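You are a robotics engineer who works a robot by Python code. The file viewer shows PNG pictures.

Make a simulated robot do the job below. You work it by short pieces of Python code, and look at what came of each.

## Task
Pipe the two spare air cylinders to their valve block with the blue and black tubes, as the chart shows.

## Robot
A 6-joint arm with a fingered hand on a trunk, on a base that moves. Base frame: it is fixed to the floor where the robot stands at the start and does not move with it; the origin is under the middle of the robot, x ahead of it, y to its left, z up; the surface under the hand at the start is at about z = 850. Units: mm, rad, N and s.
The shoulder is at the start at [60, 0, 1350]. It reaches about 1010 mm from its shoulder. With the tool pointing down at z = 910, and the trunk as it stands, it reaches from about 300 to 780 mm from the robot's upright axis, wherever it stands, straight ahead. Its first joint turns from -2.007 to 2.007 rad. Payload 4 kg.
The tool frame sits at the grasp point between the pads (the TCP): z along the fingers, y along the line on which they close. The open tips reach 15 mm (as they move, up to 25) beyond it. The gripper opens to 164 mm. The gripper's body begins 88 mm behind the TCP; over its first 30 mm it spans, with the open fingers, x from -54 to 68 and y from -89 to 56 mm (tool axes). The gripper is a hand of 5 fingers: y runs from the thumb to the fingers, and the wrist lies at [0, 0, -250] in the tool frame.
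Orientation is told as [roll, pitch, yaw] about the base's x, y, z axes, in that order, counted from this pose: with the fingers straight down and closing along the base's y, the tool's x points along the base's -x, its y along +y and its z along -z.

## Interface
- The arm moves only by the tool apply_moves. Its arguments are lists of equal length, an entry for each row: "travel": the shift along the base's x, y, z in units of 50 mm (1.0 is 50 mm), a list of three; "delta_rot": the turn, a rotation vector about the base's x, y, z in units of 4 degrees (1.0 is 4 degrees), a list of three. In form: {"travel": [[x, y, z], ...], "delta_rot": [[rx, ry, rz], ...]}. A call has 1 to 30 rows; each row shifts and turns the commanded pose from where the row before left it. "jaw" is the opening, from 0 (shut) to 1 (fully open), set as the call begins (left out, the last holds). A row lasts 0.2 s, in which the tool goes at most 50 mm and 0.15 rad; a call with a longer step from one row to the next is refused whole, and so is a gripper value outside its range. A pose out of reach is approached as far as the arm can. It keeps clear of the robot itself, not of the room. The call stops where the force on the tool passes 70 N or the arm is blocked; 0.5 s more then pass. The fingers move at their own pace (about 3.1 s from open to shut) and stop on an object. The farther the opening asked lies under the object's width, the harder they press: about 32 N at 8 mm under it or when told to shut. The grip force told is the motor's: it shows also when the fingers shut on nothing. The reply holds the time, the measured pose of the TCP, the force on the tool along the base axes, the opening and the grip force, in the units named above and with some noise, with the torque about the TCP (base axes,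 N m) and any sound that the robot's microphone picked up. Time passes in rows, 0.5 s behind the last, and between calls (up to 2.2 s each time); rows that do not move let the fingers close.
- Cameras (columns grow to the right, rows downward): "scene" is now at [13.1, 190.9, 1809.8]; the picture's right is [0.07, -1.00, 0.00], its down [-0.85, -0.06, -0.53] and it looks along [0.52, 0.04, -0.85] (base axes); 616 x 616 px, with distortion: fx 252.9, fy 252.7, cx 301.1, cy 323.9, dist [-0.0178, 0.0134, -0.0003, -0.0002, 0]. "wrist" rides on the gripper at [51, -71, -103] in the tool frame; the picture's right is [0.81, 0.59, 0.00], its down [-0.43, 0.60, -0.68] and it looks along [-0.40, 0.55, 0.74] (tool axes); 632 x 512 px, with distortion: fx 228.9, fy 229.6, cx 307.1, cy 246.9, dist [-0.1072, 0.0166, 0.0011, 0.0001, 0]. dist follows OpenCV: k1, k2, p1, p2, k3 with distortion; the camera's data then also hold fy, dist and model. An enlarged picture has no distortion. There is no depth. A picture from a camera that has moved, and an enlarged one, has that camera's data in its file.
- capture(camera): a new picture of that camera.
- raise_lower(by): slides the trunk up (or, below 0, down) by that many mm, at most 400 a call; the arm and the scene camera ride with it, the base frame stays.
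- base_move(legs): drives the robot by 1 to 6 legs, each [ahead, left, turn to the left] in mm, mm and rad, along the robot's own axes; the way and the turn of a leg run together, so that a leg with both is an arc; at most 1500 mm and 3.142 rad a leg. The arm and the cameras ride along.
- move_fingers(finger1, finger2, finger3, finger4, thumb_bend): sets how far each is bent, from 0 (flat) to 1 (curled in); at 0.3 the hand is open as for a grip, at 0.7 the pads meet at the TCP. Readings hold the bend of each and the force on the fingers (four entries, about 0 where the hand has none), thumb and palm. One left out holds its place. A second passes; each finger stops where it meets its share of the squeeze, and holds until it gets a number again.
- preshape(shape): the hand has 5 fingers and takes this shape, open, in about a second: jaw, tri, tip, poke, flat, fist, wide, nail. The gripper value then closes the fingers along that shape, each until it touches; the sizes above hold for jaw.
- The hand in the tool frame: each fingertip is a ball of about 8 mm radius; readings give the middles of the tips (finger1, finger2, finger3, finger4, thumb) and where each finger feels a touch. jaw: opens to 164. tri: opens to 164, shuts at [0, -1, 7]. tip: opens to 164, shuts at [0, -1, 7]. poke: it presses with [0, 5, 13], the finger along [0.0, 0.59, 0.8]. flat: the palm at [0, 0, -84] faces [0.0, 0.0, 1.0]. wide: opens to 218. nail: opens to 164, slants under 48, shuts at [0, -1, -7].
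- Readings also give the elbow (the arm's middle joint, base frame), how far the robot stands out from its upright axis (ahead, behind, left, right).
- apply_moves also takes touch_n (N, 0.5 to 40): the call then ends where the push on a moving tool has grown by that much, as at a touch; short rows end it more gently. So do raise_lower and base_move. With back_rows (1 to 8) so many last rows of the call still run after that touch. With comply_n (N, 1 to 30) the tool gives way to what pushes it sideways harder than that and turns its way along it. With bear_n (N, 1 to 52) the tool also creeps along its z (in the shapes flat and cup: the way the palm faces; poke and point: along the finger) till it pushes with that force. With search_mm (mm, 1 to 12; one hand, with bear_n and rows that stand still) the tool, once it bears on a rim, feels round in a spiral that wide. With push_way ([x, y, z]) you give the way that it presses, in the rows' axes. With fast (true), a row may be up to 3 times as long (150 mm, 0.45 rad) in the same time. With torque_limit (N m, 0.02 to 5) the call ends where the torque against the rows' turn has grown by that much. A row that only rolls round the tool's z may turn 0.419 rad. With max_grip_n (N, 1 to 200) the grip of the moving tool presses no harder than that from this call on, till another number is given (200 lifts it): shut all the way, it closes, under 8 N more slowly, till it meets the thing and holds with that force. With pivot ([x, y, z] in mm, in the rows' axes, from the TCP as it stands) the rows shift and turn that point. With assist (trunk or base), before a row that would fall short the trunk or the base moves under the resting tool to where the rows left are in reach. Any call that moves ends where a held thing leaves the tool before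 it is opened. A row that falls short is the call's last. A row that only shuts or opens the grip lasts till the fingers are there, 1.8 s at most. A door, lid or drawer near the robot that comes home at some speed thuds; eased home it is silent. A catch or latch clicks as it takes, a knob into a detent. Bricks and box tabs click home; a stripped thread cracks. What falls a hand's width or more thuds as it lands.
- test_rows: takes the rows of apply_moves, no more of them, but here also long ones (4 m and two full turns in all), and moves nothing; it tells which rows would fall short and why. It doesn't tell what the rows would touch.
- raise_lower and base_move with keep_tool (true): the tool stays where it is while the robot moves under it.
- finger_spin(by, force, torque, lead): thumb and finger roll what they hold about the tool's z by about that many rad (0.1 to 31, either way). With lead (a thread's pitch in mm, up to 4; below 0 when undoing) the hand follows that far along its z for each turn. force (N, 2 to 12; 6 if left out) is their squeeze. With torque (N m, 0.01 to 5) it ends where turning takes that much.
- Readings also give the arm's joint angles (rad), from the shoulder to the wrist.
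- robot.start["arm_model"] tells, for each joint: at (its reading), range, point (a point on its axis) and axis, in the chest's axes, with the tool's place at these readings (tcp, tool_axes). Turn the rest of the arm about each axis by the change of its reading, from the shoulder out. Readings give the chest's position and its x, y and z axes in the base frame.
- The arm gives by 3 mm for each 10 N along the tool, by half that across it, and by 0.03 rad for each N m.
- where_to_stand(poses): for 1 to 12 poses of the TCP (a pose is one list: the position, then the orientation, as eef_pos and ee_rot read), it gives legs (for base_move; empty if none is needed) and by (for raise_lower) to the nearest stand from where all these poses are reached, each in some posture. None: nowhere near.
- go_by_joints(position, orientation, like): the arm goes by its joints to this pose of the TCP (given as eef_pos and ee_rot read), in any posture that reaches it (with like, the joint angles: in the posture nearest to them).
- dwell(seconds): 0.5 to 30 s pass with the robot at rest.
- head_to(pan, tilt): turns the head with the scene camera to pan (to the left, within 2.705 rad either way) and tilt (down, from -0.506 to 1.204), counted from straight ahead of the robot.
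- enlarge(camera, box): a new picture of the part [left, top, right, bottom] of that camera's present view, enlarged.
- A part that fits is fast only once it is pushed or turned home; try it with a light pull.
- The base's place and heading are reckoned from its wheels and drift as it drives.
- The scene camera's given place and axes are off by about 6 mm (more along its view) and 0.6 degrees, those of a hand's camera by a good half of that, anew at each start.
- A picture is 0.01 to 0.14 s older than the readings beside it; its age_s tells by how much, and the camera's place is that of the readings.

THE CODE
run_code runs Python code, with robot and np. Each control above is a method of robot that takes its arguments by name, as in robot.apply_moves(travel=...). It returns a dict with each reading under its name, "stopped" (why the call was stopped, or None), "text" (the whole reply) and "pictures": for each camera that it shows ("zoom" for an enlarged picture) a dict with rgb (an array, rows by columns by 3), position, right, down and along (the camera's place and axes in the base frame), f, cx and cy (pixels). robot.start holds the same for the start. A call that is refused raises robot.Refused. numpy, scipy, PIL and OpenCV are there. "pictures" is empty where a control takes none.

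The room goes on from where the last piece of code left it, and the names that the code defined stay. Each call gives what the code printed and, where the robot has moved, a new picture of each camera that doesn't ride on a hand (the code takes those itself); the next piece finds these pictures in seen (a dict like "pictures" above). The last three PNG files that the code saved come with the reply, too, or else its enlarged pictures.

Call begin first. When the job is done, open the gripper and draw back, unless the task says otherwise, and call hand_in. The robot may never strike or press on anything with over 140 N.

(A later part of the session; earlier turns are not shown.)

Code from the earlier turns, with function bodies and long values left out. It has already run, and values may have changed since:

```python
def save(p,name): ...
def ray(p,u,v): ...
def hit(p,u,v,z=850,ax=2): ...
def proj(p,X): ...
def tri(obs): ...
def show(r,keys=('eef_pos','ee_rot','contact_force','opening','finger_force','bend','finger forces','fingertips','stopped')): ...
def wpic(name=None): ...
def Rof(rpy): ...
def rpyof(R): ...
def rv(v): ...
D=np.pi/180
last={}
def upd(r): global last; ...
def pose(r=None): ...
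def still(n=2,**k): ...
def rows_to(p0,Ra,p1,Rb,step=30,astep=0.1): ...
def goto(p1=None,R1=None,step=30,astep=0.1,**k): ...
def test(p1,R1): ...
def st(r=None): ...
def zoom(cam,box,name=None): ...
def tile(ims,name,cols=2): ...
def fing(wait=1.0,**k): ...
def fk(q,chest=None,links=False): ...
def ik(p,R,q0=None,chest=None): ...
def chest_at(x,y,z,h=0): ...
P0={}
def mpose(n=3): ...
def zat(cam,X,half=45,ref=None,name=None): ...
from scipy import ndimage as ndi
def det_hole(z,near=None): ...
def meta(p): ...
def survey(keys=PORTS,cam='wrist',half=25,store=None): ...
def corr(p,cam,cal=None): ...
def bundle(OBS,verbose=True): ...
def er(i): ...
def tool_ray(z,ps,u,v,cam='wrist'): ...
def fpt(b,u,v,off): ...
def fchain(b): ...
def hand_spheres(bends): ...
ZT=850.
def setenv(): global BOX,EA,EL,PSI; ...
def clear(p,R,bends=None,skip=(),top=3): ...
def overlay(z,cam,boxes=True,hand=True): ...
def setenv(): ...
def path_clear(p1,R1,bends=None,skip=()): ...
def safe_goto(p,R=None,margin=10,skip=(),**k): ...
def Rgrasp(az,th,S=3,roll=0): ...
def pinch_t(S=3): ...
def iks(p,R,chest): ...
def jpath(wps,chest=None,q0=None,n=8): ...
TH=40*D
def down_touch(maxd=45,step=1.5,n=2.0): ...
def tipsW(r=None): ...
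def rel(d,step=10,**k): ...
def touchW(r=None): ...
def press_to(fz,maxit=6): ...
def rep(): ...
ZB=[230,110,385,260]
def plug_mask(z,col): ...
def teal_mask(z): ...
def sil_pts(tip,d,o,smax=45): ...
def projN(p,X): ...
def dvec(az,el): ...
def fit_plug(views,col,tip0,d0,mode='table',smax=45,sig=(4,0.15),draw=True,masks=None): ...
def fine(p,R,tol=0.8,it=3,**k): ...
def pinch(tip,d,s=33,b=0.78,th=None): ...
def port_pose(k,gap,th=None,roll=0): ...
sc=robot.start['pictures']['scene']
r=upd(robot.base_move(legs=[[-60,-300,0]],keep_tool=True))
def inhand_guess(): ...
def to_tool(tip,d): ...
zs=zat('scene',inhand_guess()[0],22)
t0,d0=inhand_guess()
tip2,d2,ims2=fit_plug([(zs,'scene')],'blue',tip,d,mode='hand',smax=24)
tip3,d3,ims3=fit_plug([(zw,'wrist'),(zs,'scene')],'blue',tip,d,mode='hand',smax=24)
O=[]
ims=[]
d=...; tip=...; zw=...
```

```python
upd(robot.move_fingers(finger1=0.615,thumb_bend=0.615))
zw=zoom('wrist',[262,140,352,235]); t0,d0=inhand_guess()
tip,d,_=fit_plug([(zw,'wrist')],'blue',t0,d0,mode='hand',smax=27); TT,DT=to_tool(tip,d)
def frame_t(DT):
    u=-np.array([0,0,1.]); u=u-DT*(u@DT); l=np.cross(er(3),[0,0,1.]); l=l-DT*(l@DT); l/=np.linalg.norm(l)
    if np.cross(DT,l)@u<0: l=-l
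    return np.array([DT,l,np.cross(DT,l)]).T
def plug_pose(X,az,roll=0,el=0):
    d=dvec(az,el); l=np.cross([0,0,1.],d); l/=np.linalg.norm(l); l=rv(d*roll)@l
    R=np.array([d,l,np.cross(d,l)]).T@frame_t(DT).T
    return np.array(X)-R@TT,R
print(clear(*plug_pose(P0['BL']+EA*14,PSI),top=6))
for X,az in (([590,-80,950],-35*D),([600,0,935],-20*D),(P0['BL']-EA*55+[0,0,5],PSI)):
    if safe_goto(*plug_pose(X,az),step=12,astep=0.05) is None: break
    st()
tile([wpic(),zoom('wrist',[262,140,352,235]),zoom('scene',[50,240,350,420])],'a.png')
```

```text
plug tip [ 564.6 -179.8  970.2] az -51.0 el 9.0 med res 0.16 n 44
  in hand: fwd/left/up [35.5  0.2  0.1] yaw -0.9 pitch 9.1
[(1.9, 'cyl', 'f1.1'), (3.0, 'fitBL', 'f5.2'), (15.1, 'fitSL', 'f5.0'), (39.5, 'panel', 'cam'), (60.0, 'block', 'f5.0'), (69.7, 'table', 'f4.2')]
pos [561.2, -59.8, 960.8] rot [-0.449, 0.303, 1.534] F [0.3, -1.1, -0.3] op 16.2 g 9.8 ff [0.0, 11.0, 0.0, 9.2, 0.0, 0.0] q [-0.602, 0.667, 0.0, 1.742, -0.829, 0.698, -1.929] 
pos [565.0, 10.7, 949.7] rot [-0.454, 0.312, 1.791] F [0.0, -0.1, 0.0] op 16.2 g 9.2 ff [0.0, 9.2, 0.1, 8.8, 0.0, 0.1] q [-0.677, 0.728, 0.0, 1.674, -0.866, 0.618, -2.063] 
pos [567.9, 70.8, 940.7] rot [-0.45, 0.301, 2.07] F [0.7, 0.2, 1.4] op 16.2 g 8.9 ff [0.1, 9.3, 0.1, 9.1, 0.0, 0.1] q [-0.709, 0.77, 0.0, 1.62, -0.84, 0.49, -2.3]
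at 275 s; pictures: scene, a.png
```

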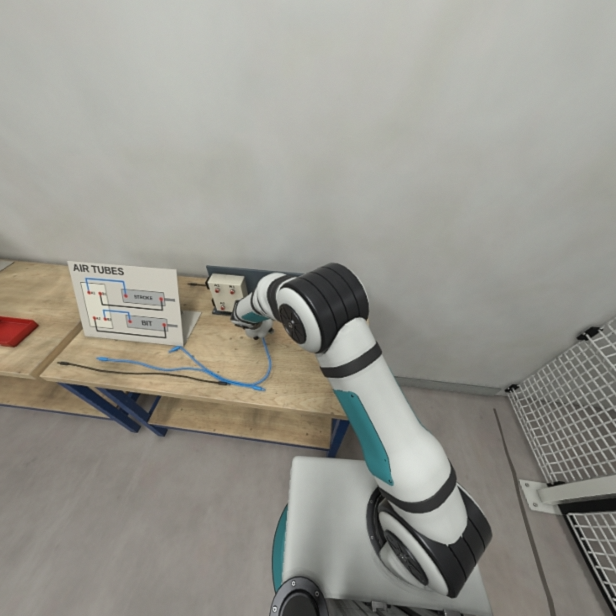

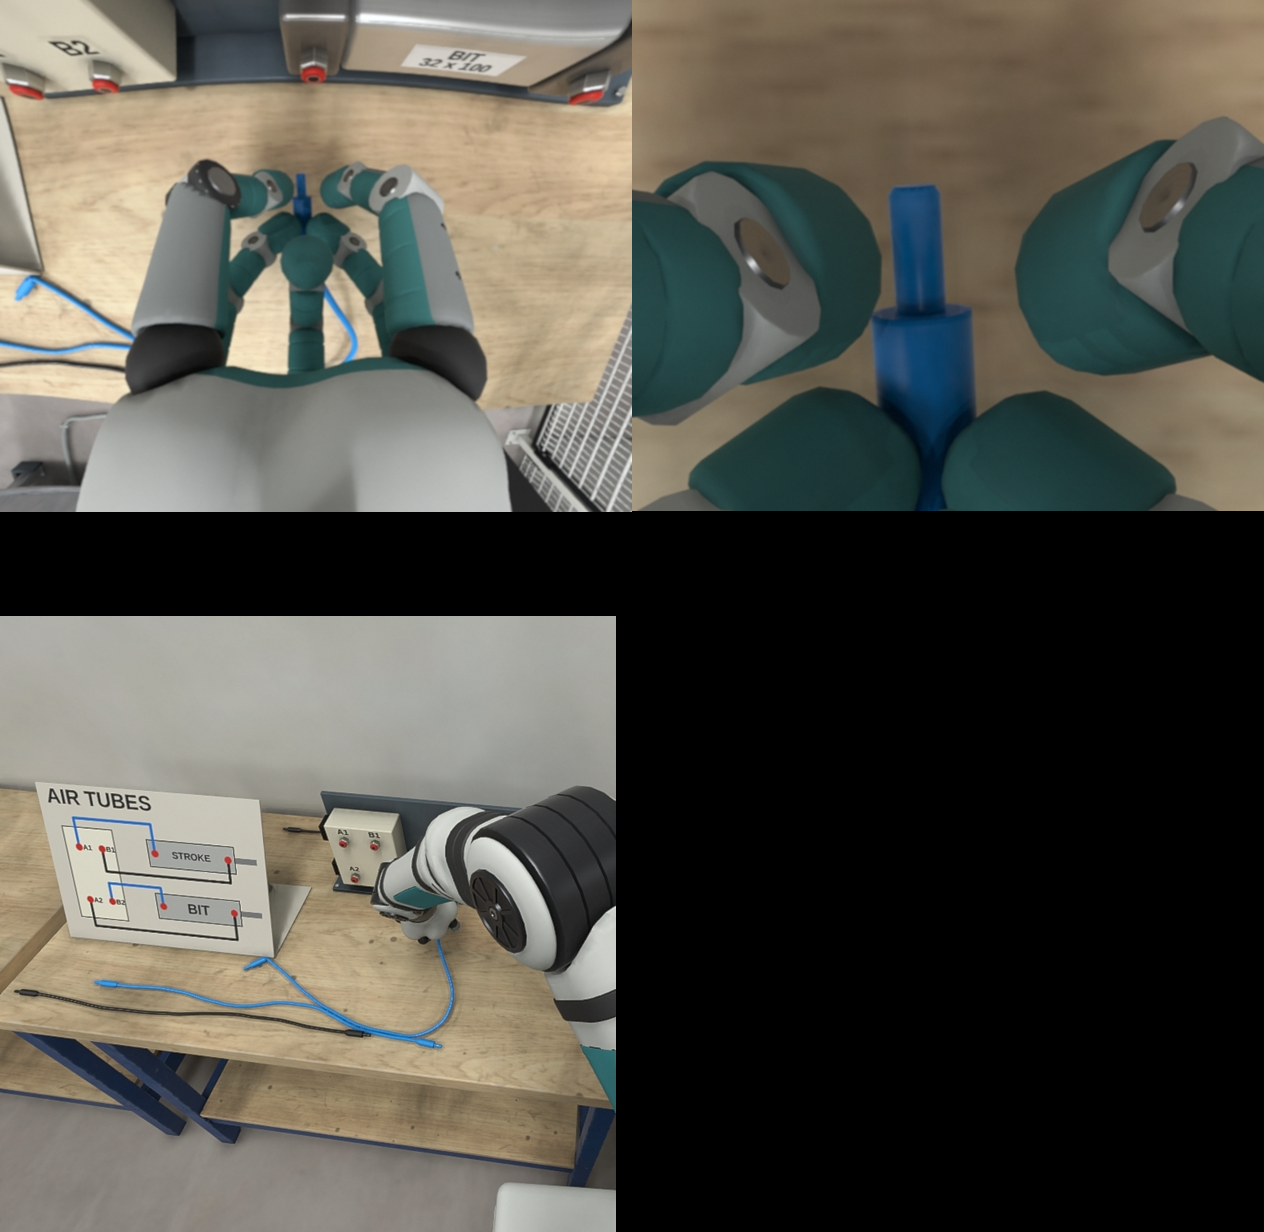

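```python
def plug_mask(z,col):
    im=ndi.gaussian_filter(np.asarray(z['rgb']).astype(float),(0.6,0.6,0)); r,g,b=im[...,0],im[...,1],im[...,2]
    if col=='blue':
        c=b-0.5*(r+g); core=(b>g*1.25+3)&(b>r*1.8+5)
        bg=(r>b)&~ndi.binary_dilation(core,iterations=3); fg=ndi.binary_erosion(core,iterations=2)
        def loc(m): return ndi.gaussian_filter(c*m,4)/(ndi.gaussian_filter(m*1.,4)+1e-9)
        m=np.where(ndi.binary_dilation(core,iterations=3)&~fg,(c>0.5*(loc(fg)+loc(bg)))&(b>g),fg)
    else: m=(im.max(2)<75)&(im.max(2)-im.min(2)<16)
    return ndi.binary_opening(m,iterations=2)
ZH=[262,140,352,235]
def look(col='blue',smax=27,sig=(4,0.3)):
    zw=zoom('wrist',ZH); p,R=pose()
    tip,d,ims=fit_plug([(zw,'wrist')],col,p+R@TT,R@DT,mode='hand',smax=smax,sig=sig)
    return to_tool(tip,d)+(ims[0],)
t_,d_,im=look(); ims=[im]; TT,DT=t_,d_
for b in (0.65,0.665,0.68):
    upd(robot.move_fingers(finger1=b,thumb_bend=b-0.005)); upd(robot.dwell(seconds=0.5)); print(b,last['bend'],last['finger forces'],last['fingertips'],last.get('touch'))
    t_,d_,im=look(); ims.append(im)
tile(ims,'a.png')
```

```text
plug tip [603.9  71.6 928. ] az 0.1 el 0.1 med res 0.07 n 44
  in hand: fwd/left/up [35.2  2.8  0.6] yaw 3.5 pitch 9.4
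0.65 [0.65, 0.71, 1.0, 0.7, 0.64] [0.1, 9.4, 0.0, 9.1, 0.1, 0.0] [[16.3, -6.2, 6.7], [4.9, 5.2, 2.5], [12.3, -17.6, -46.9], [-10.1, -7.0, 3.9], [0.2, -21.7, 6.8]] [None, [-0.6, 5.1, 11.2], None, [-6.6, -2.0, 6.9], None]
plug tip [603.9  71.3 928.9] az -0.9 el 0.1 med res 0.05 n 27
  in hand: fwd/left/up [35.1  2.8  1.3] yaw 2.4 pitch 9.3
0.665 [0.66, 0.71, 1.0, 0.7, 0.66] [0.0, 8.4, 0.0, 8.6, 0.0, 0.1] [[15.9, -5.0, 7.3], [5.8, 4.9, 2.5], [12.3, -17.6, -46.9], [-8.3, -5.2, 3.7], [0.8, -17.4, 7.1]] [None, [-0.3, 6.4, 12.1], None, [-7.5, -2.1, 9.4], None]
plug tip [603.8  72.  926.9] az -0.1 el 0.1 med res 0.03 n 32
  in hand: fwd/left/up [35.3  3.5 -0.7] yaw 3.2 pitch 9.3
0.68 [0.67, 0.74, 1.0, 0.71, 0.68] [0.0, 0.0, 0.0, 0.0, 0.1, 0.1] [[13.6, -3.9, 6.7], [0.4, 1.6, -1.0], [12.3, -17.6, -46.9], [-8.0, -4.4, 3.1], [-0.1, -14.3, 7.2]] None
plug tip [627.5 102.9 928.8] az -132.7 el -13.6 med res 0.09 n 47
  in hand: fwd/left/up [56.6 35.7  4.6] yaw -127.2 pitch -19.1
at 281 s; pictures: scene, a.png
```

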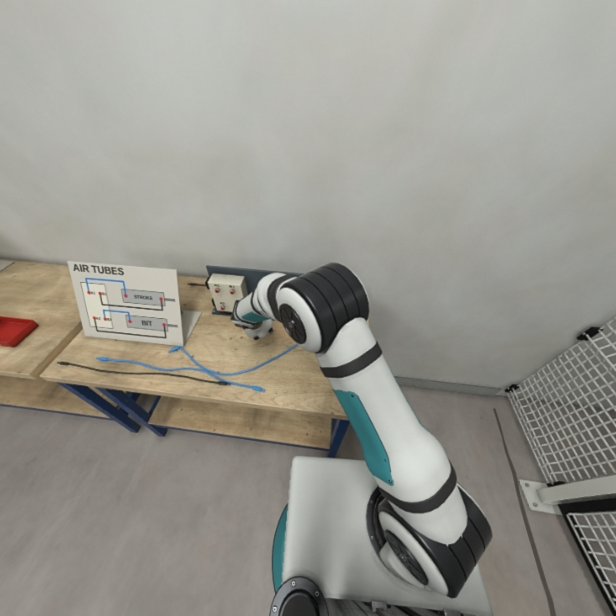

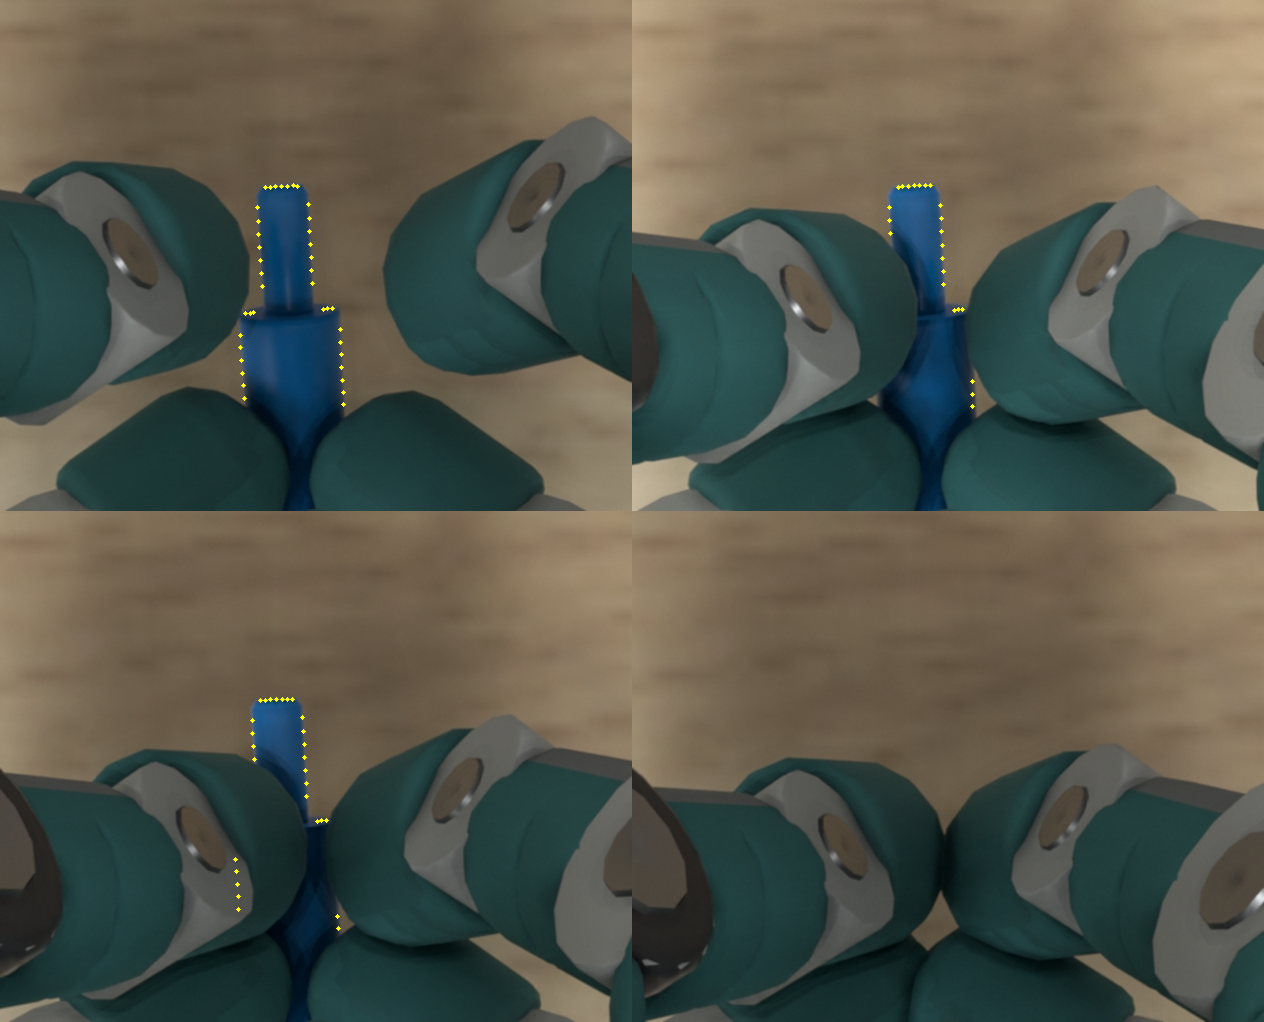

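```python
fing(finger1=0.5,thumb_bend=0.5,finger2=0.6,finger4=0.6,wait=0.5)
R1=Rgrasp(-45*D,TH); safe_goto(np.array([500,-60,960.])-R1@pinch_t(),R1)
tile([wpic(),zoom('scene',[150,260,400,420])],'a.png'); st()
```

```text
{'finger1': 0.5, 'thumb_bend': 0.5, 'finger2': 0.6, 'finger4': 0.6} -> [0.5, 0.6, 1.0, 0.6, 0.5] [[45.8, -14.4, 7.8], [15.7, 21.5, 7.0], [12.3, -17.6, -46.9], [-27.3, -9.1, 7.2], [0.4, -49.2, 6.8]] [0.0, 0.0, 0.0, 0.1, 0.0, 0.0] 41.9 
pos [500.0, -60.0, 968.1] rot [-0.597, 0.394, 1.299] F [-0.2, -0.3, 0.2] op 42.2 g 0.0 ff [0.0, 0.0, 0.0, 0.1, 0.0, 0.0] q [-0.745, 0.651, 0.0, 1.833, -0.965, 0.901, -1.527]
at 284 s; pictures: scene, a.png
```

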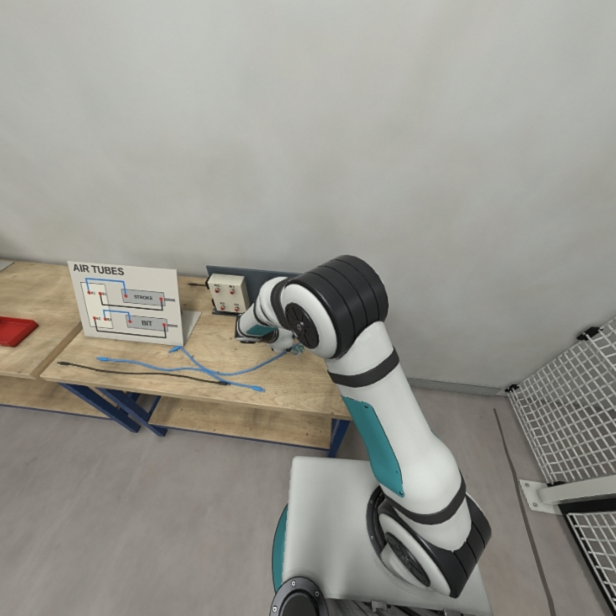

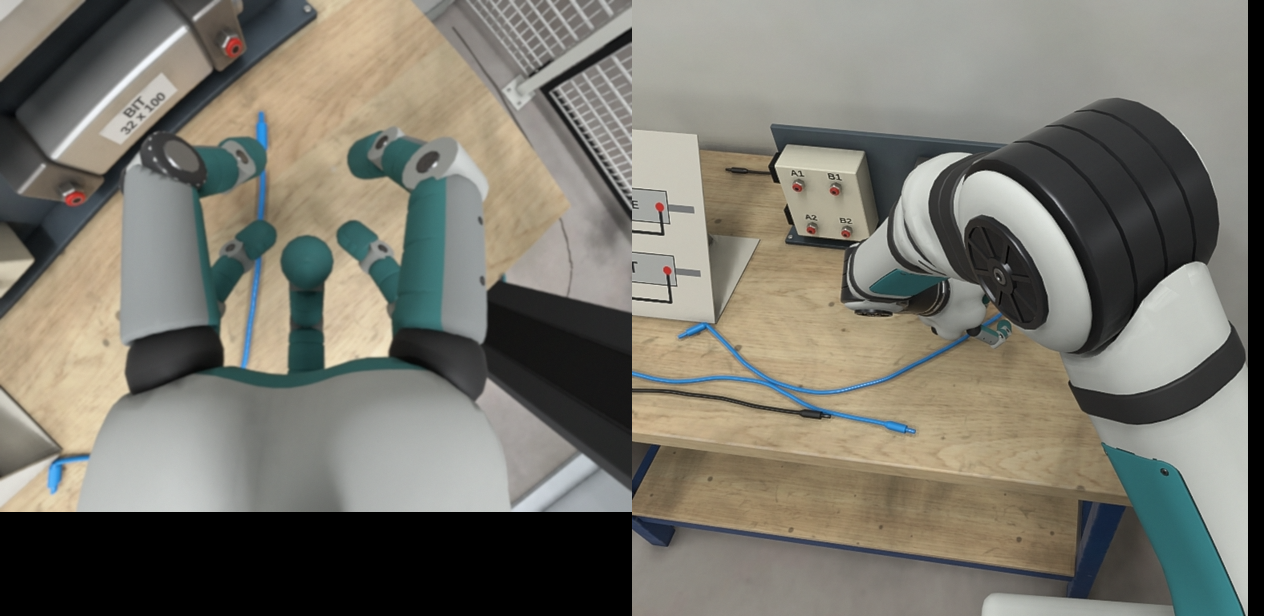

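```python
w=wpic(); c=corr(w,'wrist'); t0=hit(c,261,112,856); b0=hit(c,263,165,856); d0=(t0-b0)/np.linalg.norm(t0-b0); print(t0,d0)
TH=45*D
def hover(tip,d,h=35,s=35,margin=8):
    R=Rgrasp(np.arctan2(d[1],d[0]),TH); X=tip-d*s; X[2]=ZT+10
    print('clearance at grasp',clear(X-R@pinch_t(),R,skip=('table',)))
    return safe_goto(X-R@pinch_t()+[0,0,h],R,margin=margin)
hover(t0,d0); st()
z1=zoom('wrist',ZB); tip,d,ims=fit_plug([(z1,'wrist')],'blue',t0,d0); tile(ims+[wpic()],'a.png')
```

```text
[ 630.1 -118.   856. ] [ 0.7 -0.7  0. ]
clearance at grasp [(7.6, 'cyl', 'f5.1'), (18.4, 'fitBR', 'f5.2'), (30.6, 'pbase', 'f5.2')]
NOT MOVED: clearance (7.6, 'cyl', 'f5.1', np.float64(1.0))
pos [500.0, -60.0, 968.1] rot [-0.597, 0.394, 1.299] F [-0.2, -0.3, 0.2] op 42.2 g 0.0 ff [0.0, 0.0, 0.0, 0.1, 0.0, 0.0] q [-0.745, 0.651, 0.0, 1.833, -0.965, 0.901, -1.527] 
plug tip [ 629.4 -117.8  856. ] az -43.0 el -0.0 med res 0.14 n 53
at 284 s; pictures: a.png
```

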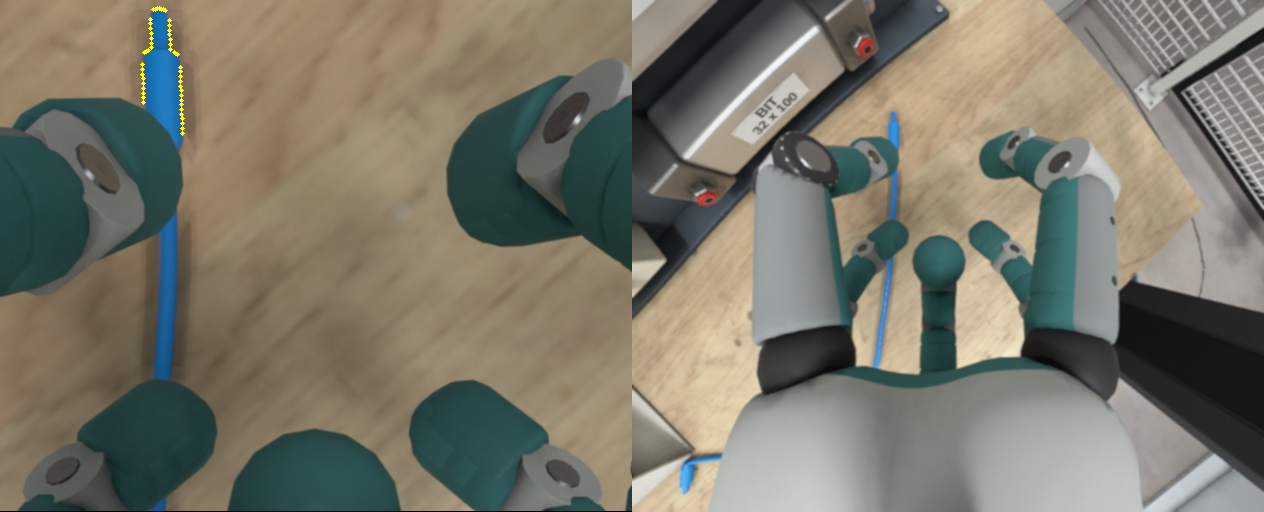

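```python
fing(finger1=0.59,thumb_bend=0.59,finger2=0.63,finger4=0.63,wait=0)
hover(tip,d,h=25); z1=zoom('wrist',ZB); tip,d,ims=fit_plug([(z1,'wrist')],'blue',tip,d)
pinch(tip,d,s=35,b=0.73)
ims=[zoom('wrist',ZH)]
for i in range(6):
    rel([0,0,-1.0]); upd(robot.dwell(seconds=0.5)); rep()
    if last['mean force'][2]>12: break
ims.append(zoom('wrist',ZH)); tile(ims,'a.png')
```

```text
{'finger1': 0.59, 'thumb_bend': 0.59, 'finger2': 0.63, 'finger4': 0.63} -> [0.59, 0.63, 1.0, 0.63, 0.59] [[29.9, -10.4, 7.2], [12.9, 18.2, 7.5], [12.3, -17.6, -46.9], [-20.8, -6.8, 7.1], [0.3, -30.9, 7.2]] [0.1, 0.1, 0.1, 0.0, 0.0, 0.0] 21.1 
clearance at grasp [(19.3, 'cyl', 'f5.1'), (23.2, 'fitBR', 'f5.1'), (36.7, 'pbase', 'f5.2')]
plug tip [ 629.  -117.9  856. ] az -42.7 el 0.0 med res 0.10 n 54
{'finger2': 0.64, 'finger4': 0.64} -> [0.59, 0.64, 1.0, 0.64, 0.59] [[29.9, -10.4, 7.2], [12.3, 16.0, 6.9], [12.3, -17.6, -46.9], [-18.7, -5.7, 6.9], [0.3, -30.9, 7.2]] [0.0, 0.0, 0.0, 0.1, 0.1, 0.1] 21.0 
 tcp z 869.6 F None bend [0.59, 0.63, 1.0, 0.64, 0.59] ff [0.1, 0.6, 0.0, 0.2, 0.0, 0.1] P [ 585.3 -109.6  860.3] [612.9 -80.4 858.5] d 40.2 [None, array([ 591.2, -110.1,  849.8]), None, None, None]
 tcp z 869.4 F [0.0, 0.18, -0.3] bend [0.59, 0.67, 1.0, 0.67, 0.59] ff [0.0, 0.0, 0.0, 0.1, 0.1, 0.0] P [ 591.4 -105.3  861.7] [609.8 -86.4 861.3] d 26.4 []
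 tcp z 867.2 F None bend [0.59, 0.67, 1.0, 0.67, 0.59] ff [0.0, 0.3, 0.0, 0.4, 0.1, 0.0] P [ 590.9 -104.8  859.5] [608.8 -84.5 858.8] d 27.1 [None, array([ 596.2, -103.1,  851.9]), None, None, None]
 tcp z 867.2 F [-0.14, 0.01, 0.26] bend [0.59, 0.67, 1.0, 0.68, 0.59] ff [0.0, 6.1, 0.0, 6.1, 0.1, 0.1] P [ 596.6 -106.6  861.1] [609.9 -89.3 860.6] d 21.8 [None, array([ 599.9, -101.7,  858.1]), None, array([607. , -94.1, 859.2]), None]
 tcp z 867.3 F [0.21, -0.36, 0.49] bend [0.59, 0.67, 1.0, 0.68, 0.59] ff [0.1, 6.3, 0.0, 6.0, 0.0, 0.0] P [ 596.6 -105.2  860.8] [610.3 -87.9 860.7] d 22.1 [None, array([ 601.6, -100.7,  858.3]), None, array([606.5, -92.9, 859.8]), None]
 tcp z 866.5 F [-0.4, -0.55, 2.24] bend [0.59, 0.67, 1.0, 0.68, 0.59] ff [0.0, 6.8, 0.0, 6.7, 0.0, 0.1] P [ 596.8 -105.2  859.9] [610.5 -87.9 859.9] d 22.1 [None, array([ 600.6, -100.5,  858.1]), None, array([607.3, -92.7, 858.4]), None]
 tcp z 866.0 F [-0.02, 0.1, 4.24] bend [0.59, 0.68, 1.0, 0.68, 0.59] ff [0.1, 7.2, 0.0, 7.3, 0.1, 0.1] P [ 597.9 -105.2  860. ] [611.4 -89.8 860.7] d 20.5 [None, array([ 600.8, -100.6,  859.2]), None, array([607. , -92.7, 858.8]), None]
 tcp z 865.7 F [-0.67, 1.27, 5.18] bend [0.59, 0.68, 1.0, 0.69, 0.59] ff [0.0, 7.6, 0.1, 8.2, 0.0, 0.1] P [ 597.8 -105.4  859.7] [611.3 -90.  860.4] d 20.5 [None, array([ 599.7, -101.3,  857.9]), None, array([607.4, -93.2, 857.7]), None]
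 tcp z 865.4 F [-0.55, 0.9, 5.69] bend [0.59, 0.68, 1.0, 0.69, 0.59] ff [0.1, 7.9, 0.1, 8.2, 0.0, 0.0] P [ 597.  -106.8  860.7] [612.  -88.9 861.4] d 23.4 [None, array([ 601.2, -101.7,  858.6]), None, array([609.6, -92.6, 858.7]), None]
 tcp z 864.1 F [-0.89, 1.43, 7.12] bend [0.59, 0.68, 1.0, 0.69, 0.59] ff [0.0, 8.5, 0.1, 8.8, 0.1, 0.0] P [ 597.3 -105.6  858.9] [610.9 -88.  860.1] d 22.2 [None, array([ 600.3, -101.4,  856.3]), None, array([608.1, -93.2, 857.5]), None]
at 303 s; pictures: scene, a.png
```

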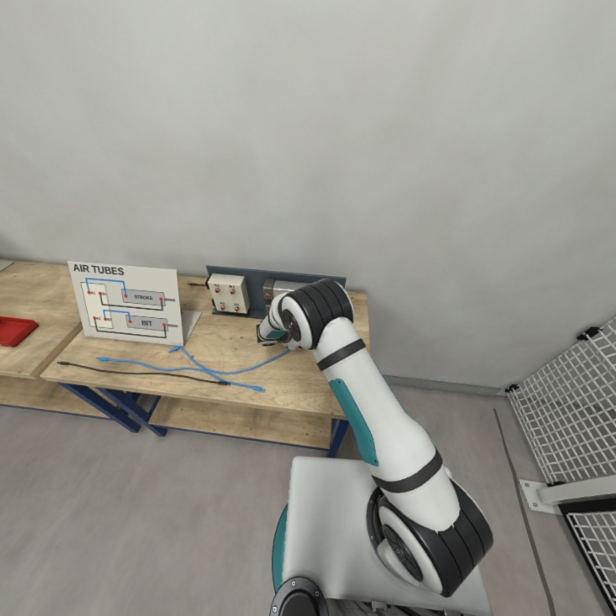

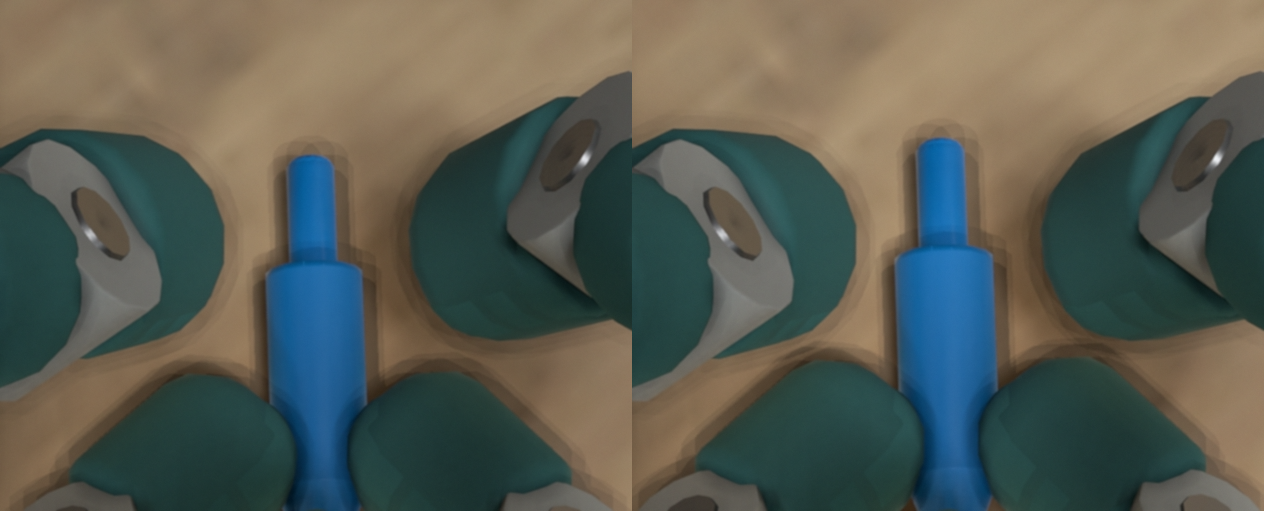

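```python
def gap(z):
    t=teal_mask(z); m=plug_mask(z,COL); ws=[]
    for v in range(380,500):
        xs=np.nonzero(~t[v,250:390])[0]; ws.append(len(xs))
    return min(ws)
COL='blue'
rel([0,0,25],5); rep()
p,R=pose(); t0,d0=inhand_guess(); TT,DT=R.T@(t0+d0*2-p),R.T@d0
TT,DT,im=look(); ims=[im]; print('gap',gap(zoom('wrist',ZH)))
for X,az in (([610,-70,915],-35*D),([615,0,925],-20*D),(P0['BL']-EA*30,PSI)):
    if safe_goto(*plug_pose(X,az),step=15,astep=0.06) is None: break
    t_,d_,im=look(); ims.append(im); print('gap',gap(zoom('wrist',ZH)),last['finger forces'])
tile(ims,'a.png')
```

```text
tcp z 886.6 F None bend [0.59, 0.67, 1.0, 0.68, 0.59] ff [0.1, 6.2, 0.0, 6.1, 0.1, 0.0] P [ 596.5 -105.2  879.8] [610.2 -89.6 880.8] d 20.8 [None, array([ 600.8, -101.4,  877.5]), None, array([607.5, -93.9, 878.8]), None]
plug tip [ 632.7 -122.8  870.9] az -40.6 el 2.5 med res 0.05 n 47
  in hand: fwd/left/up [40.8  1.  -8.7] yaw 2.0 pitch 2.4
gap 51
plug tip [ 555.7  -59.5 1059.4] az 414.9 el 18.0 med res 0.11 n 47
  in hand: fwd/left/up [-12.5 -25.  133.8] yaw 92.8 pitch 18.1
gap 0 [0.1, 0.0, 0.1, 0.0, 0.0, 0.1]
plug tip [644.5  24.7 940.6] az -120.4 el -18.4 med res 0.09 n 47
  in hand: fwd/left/up [55.6 35.6  7. ] yaw -97.7 pitch -18.9
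gap 0 [0.0, 0.0, 0.0, 0.1, 0.1, 0.1]
plug tip [649.4  98.4 938.4] az -105.0 el -18.6 med res 0.09 n 47
  in hand: fwd/left/up [55.4 34.5  8.3] yaw -98.2 pitch -19.0
gap 0 [0.0, 0.1, 0.0, 0.0, 0.0, 0.0]
at 309 s; pictures: scene, a.png
```

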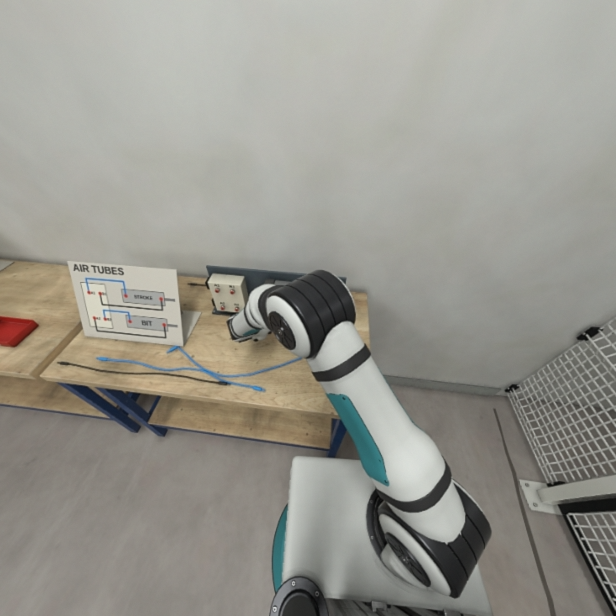

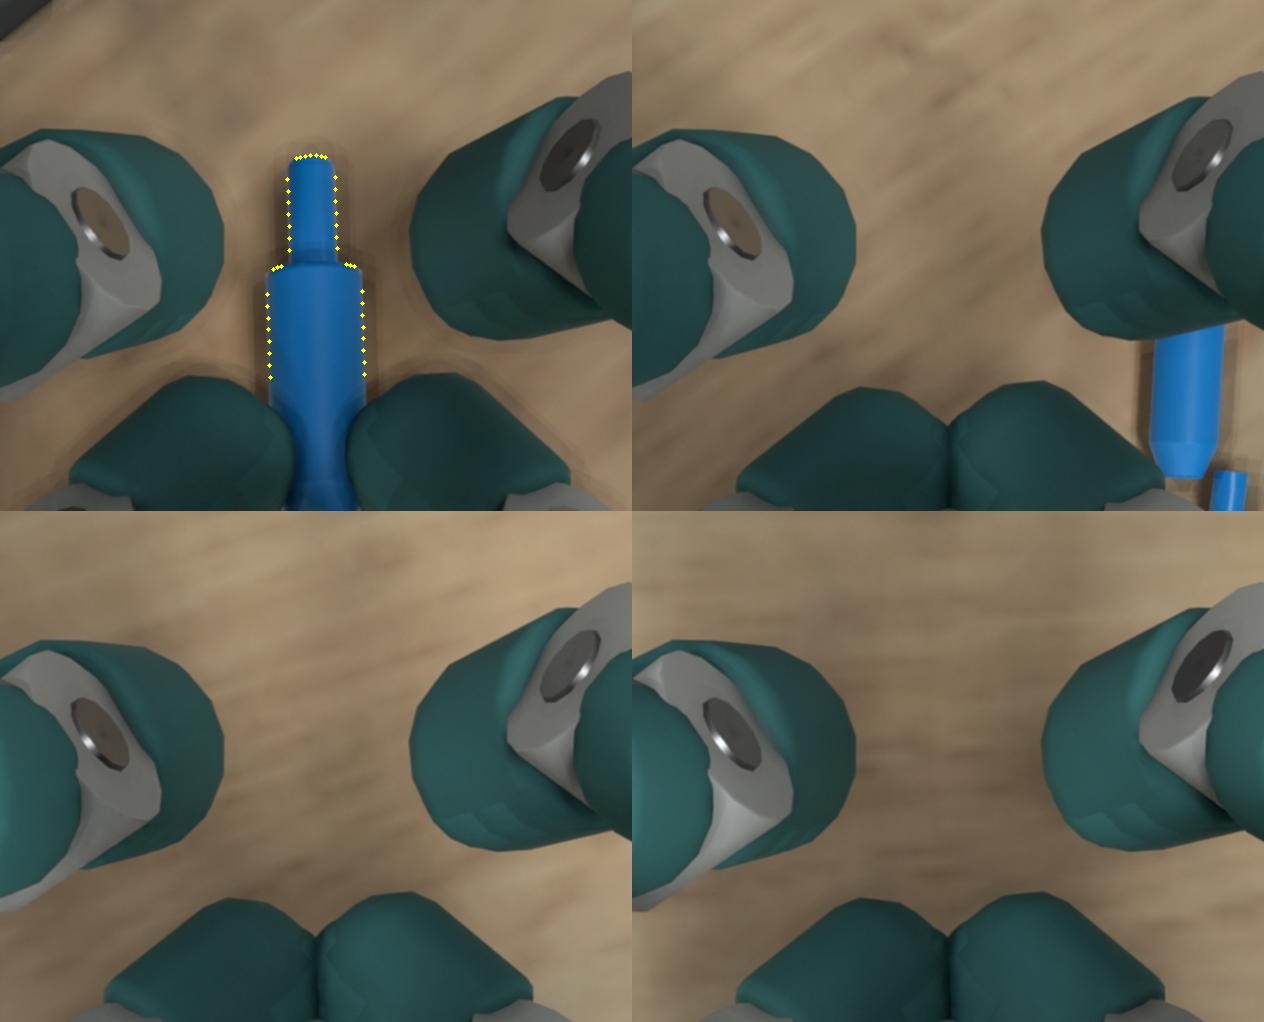

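```python
fing(finger2=0.6,finger4=0.6,wait=0)
R1=Rgrasp(-45*D,TH); safe_goto(np.array([560,-90,930.])-R1@pinch_t(),R1)
tile([wpic(),zoom('wrist',ZB)],'a.png'); st()
```

```text
{'finger2': 0.6, 'finger4': 0.6} -> [0.59, 0.61, 1.0, 0.61, 0.59] [[29.9, -10.4, 7.2], [15.8, 22.1, 6.8], [12.3, -17.6, -46.9], [-26.1, -9.1, 5.5], [0.3, -30.9, 7.2]] [0.0, 0.1, 0.1, 0.0, 0.0, 0.0] 21.1 
pos [557.2, -88.2, 937.9] rot [-0.673, 0.425, 1.259] F [-0.1, -0.1, 0.8] op 21.1 g 0.1 ff [0.0, 0.0, 0.0, 0.1, 0.0, 0.1] q [-0.661, 0.784, 0.0, 1.73, -1.107, 0.892, -1.47]
at 312 s; pictures: scene, a.png
```

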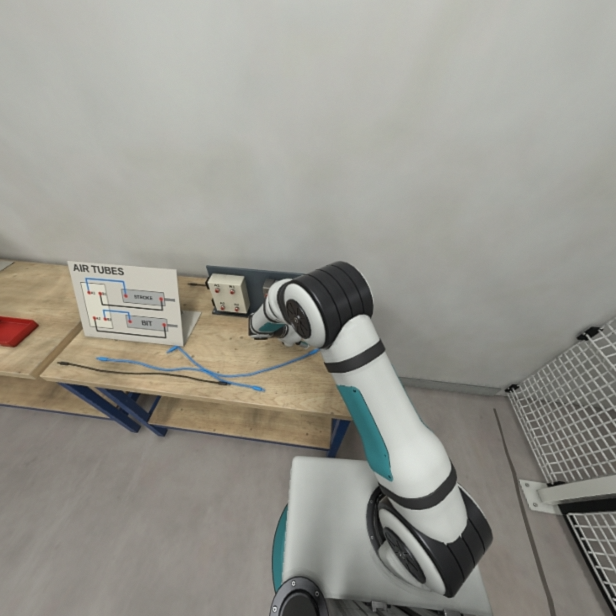

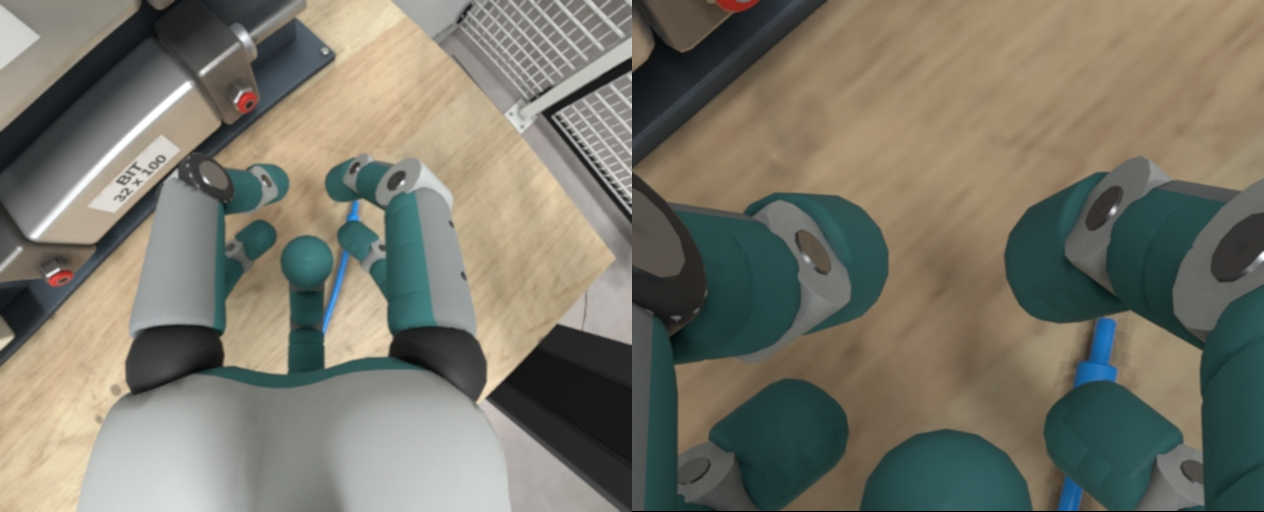

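```python
zz=zoom('wrist',ZB); c=corr(zz,'wrist'); t0=hit(c,1107-632,318,856); b0=hit(c,1070-632,505,854); d0=(t0-b0)*[1,1,0]; d0/=np.linalg.norm(d0); print(t0,d0)
hover(t0,d0,h=30,s=55); z1=zoom('wrist',ZB); tip,d,ims=fit_plug([(z1,'wrist')],'blue',t0,d0); tile(ims,'a.png')
```

```text
[ 550.3 -149.7  856. ] [ 0.6 -0.8  0. ]
clearance at grasp [(88.2, 'fitBR', 'f5.1'), (101.1, 'cyl', 'f5.1'), (115.8, 'pbase', 'f5.1')]
plug tip [ 549.7 -149.5  856. ] az -56.5 el 0.0 med res 0.13 n 63
at 313 s; pictures: scene, a.png
```

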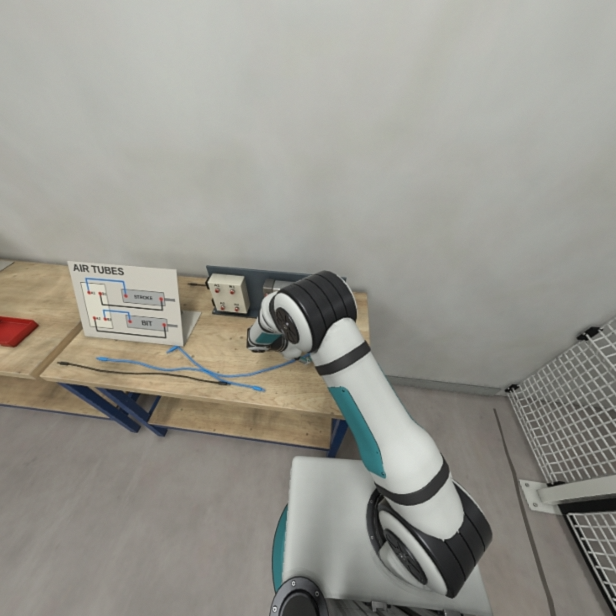

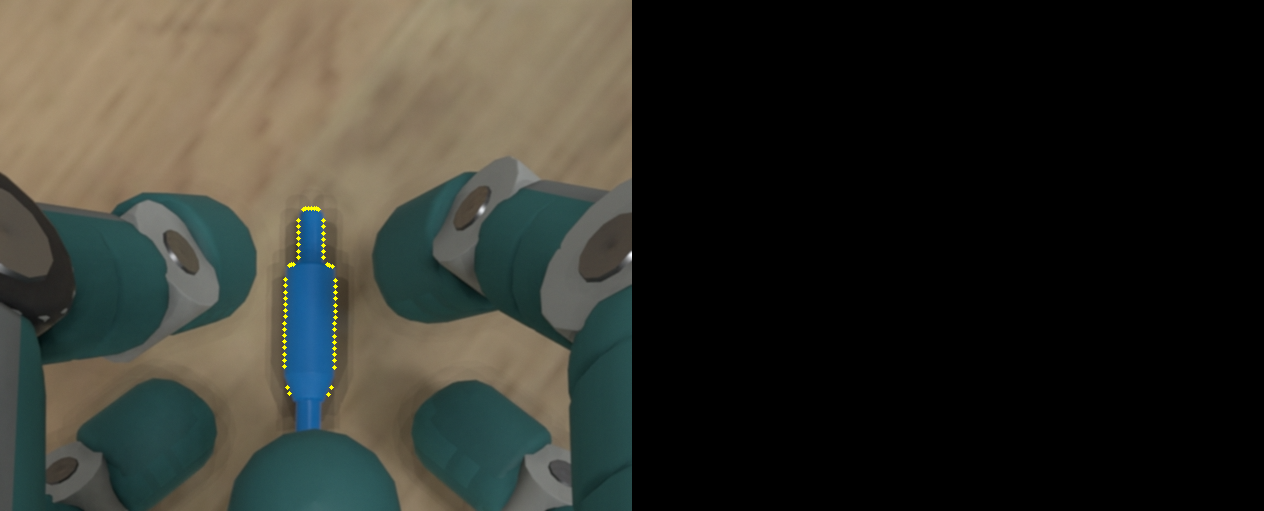

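```python
TIP,DIR=tip,d
rel([0,0,70])
def shape3(op=0.6):
    fing(finger1=0.4,finger2=0.4,finger4=0.4,thumb_bend=0.4,wait=1.0)
    fing(finger3=0.4,wait=2.0)
    fing(finger4=1.0,wait=2.0); fing(finger1=1.0,wait=2.0)
    fing(finger2=op,finger3=op,thumb_bend=op,wait=0.5)
shape3()
def Bt(th,sg=-1):
    dt=np.array([sg*np.cos(th),0,np.sin(th)]); ut=np.array([sg*np.sin(th),0,-np.cos(th)])
    return np.array([dt,np.cross(ut,dt),ut]).T
def Bw(az,el=0,roll=0):
    d=dvec(az,el); l=np.cross([0,0,1.],d); l/=np.linalg.norm(l); l=rv(d*roll)@l
    return np.array([d,l,np.cross(d,l)]).T
def R3(az,th=0,el=0,roll=0,sg=-1): return Bw(az,el,roll)@Bt(th,sg).T
PC=np.array([0,-1.,7])
az=np.arctan2(DIR[1],DIR[0]); R1=R3(az); X=TIP-DIR*28; X[2]=ZT+10
jpath([(X-R1@PC+[0,0,100],R1),(X-R1@PC,R1)])
print(test(X-R1@PC+[0,0,100],R1)); wpic('a.png');
```

```text
{'finger1': 0.4, 'finger2': 0.4, 'finger4': 0.4, 'thumb_bend': 0.4} -> [0.4, 0.4, 1.0, 0.4, 0.41] [[66.4, -20.8, 7.1], [40.8, 55.8, 6.9], [12.3, -17.6, -46.9], [-66.4, -21.7, 6.6], [0.2, -69.1, 7.1]] [0.0, 0.0, 0.0, 0.0, 0.0, 0.0] 66.7 
{'finger3': 0.4} -> [0.4, 0.4, 0.4, 0.4, 0.41] [[66.4, -20.8, 7.1], [40.8, 55.8, 6.9], [-40.9, 56.6, 6.8], [-66.4, -21.7, 6.6], [-0.5, -69.0, 7.2]] [0.0, 0.0, 0.0, 0.0, 0.1, 0.0] 66.7 
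{'finger4': 1.0} -> [0.4, 0.4, 0.4, 1.0, 0.41] [[66.4, -20.8, 7.1], [40.8, 55.8, 6.9], [-40.9, 56.6, 6.8], [20.5, 5.7, -47.2], [-0.6, -69.1, 6.8]] [0.1, 0.1, 0.1, 0.0, 0.1, 0.0] 66.9 
{'finger1': 1.0} -> [0.9, 0.4, 0.4, 1.0, 0.41] [[-12.0, 6.0, -30.1], [40.8, 55.8, 6.9], [-40.9, 56.6, 6.8], [21.4, 6.9, -54.9], [-0.6, -69.1, 6.8]] [0.1, 0.1, 0.0, 0.1, 0.1, 0.0] 69.5 
{'finger2': 0.6, 'finger3': 0.6, 'thumb_bend': 0.6} -> [0.91, 0.6, 0.6, 1.0, 0.6] [[-13.0, 5.8, -29.5], [17.2, 22.6, 6.4], [-16.9, 23.1, 7.6], [21.4, 6.9, -54.9], [-1.2, -29.2, 7.6]] [0.0, 0.0, 0.0, 0.1, 0.0, 0.1] 37.2 
[-0.32, 0.63, 1.7, 0.0, 0.82, -0.27] err 0 min|q5| 0.82 maxjump 0.16
[-0.32, 0.82, 1.67, 0.0, 0.65, -0.27] err 0 min|q5| 0.65 maxjump 0.03
every row is in reach
fingertips at the last pose, as now bent (base frame): [[547.0, -133.0, 996.0], [544.0, -98.0, 960.0], [563.0, -127.0, 959.0], [528.0, -103.0, 1020.0], [510.0, -141.0, 959.0]]
at 328 s; pictures: scene, a.png
```

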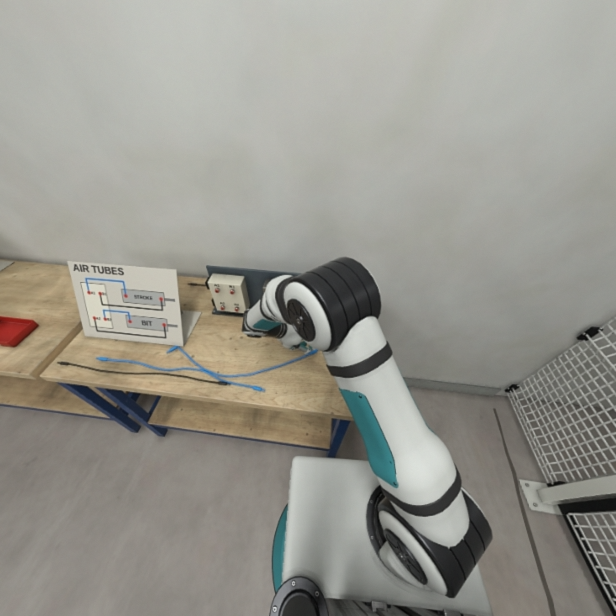

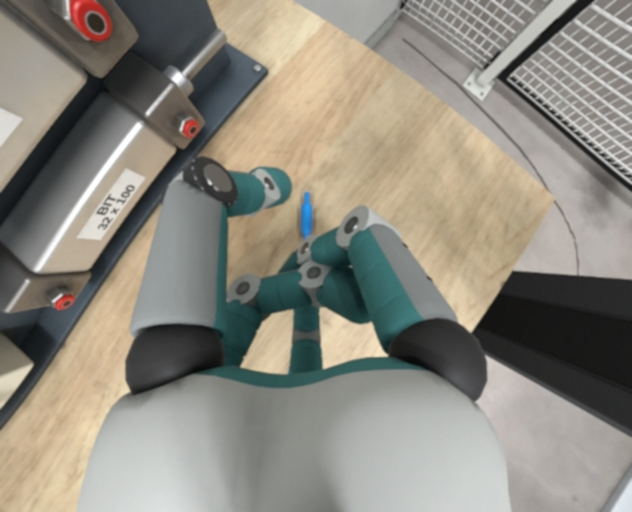

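```python
upd(robot.move_fingers(finger1=0.885))
safe_goto(X-R1@PC+[0,0,100],R1); safe_goto(X-R1@PC+[0,0,25],R1,margin=8)
upd(robot.move_fingers(finger2=0.615,finger3=0.615,thumb_bend=0.635))
z1=zoom('wrist',ZB); tip,d,ims=fit_plug([(z1,'wrist')],'blue',TIP,DIR)
def rep3():
    T=tipsW(); print(' z',last['eef_pos'][2],'F',last.get('mean force'),'bend',last['bend'],'ff',last['finger forces'],'tips',[last['fingertips'][i] for i in (1,2,4)],'touch',[t for t in last.get('touch',[]) if t])
tile(ims+[wpic()],'a.png'); rep3()
```

```text
plug tip [ 550.2 -147.6  856. ] az -56.7 el 0.0 med res 0.08 n 50
 z 891.7 F [0.17, 0.16, 0.1] bend [0.87, 0.61, 0.61, 1.0, 0.63] ff [0.0, 0.0, 0.0, 0.0, 0.0, 0.0] tips [[16.2, 21.5, 5.8], [-15.2, 21.6, 6.9], [0.2, -22.9, 7.2]] touch []
at 336 s; pictures: scene, a.png
```

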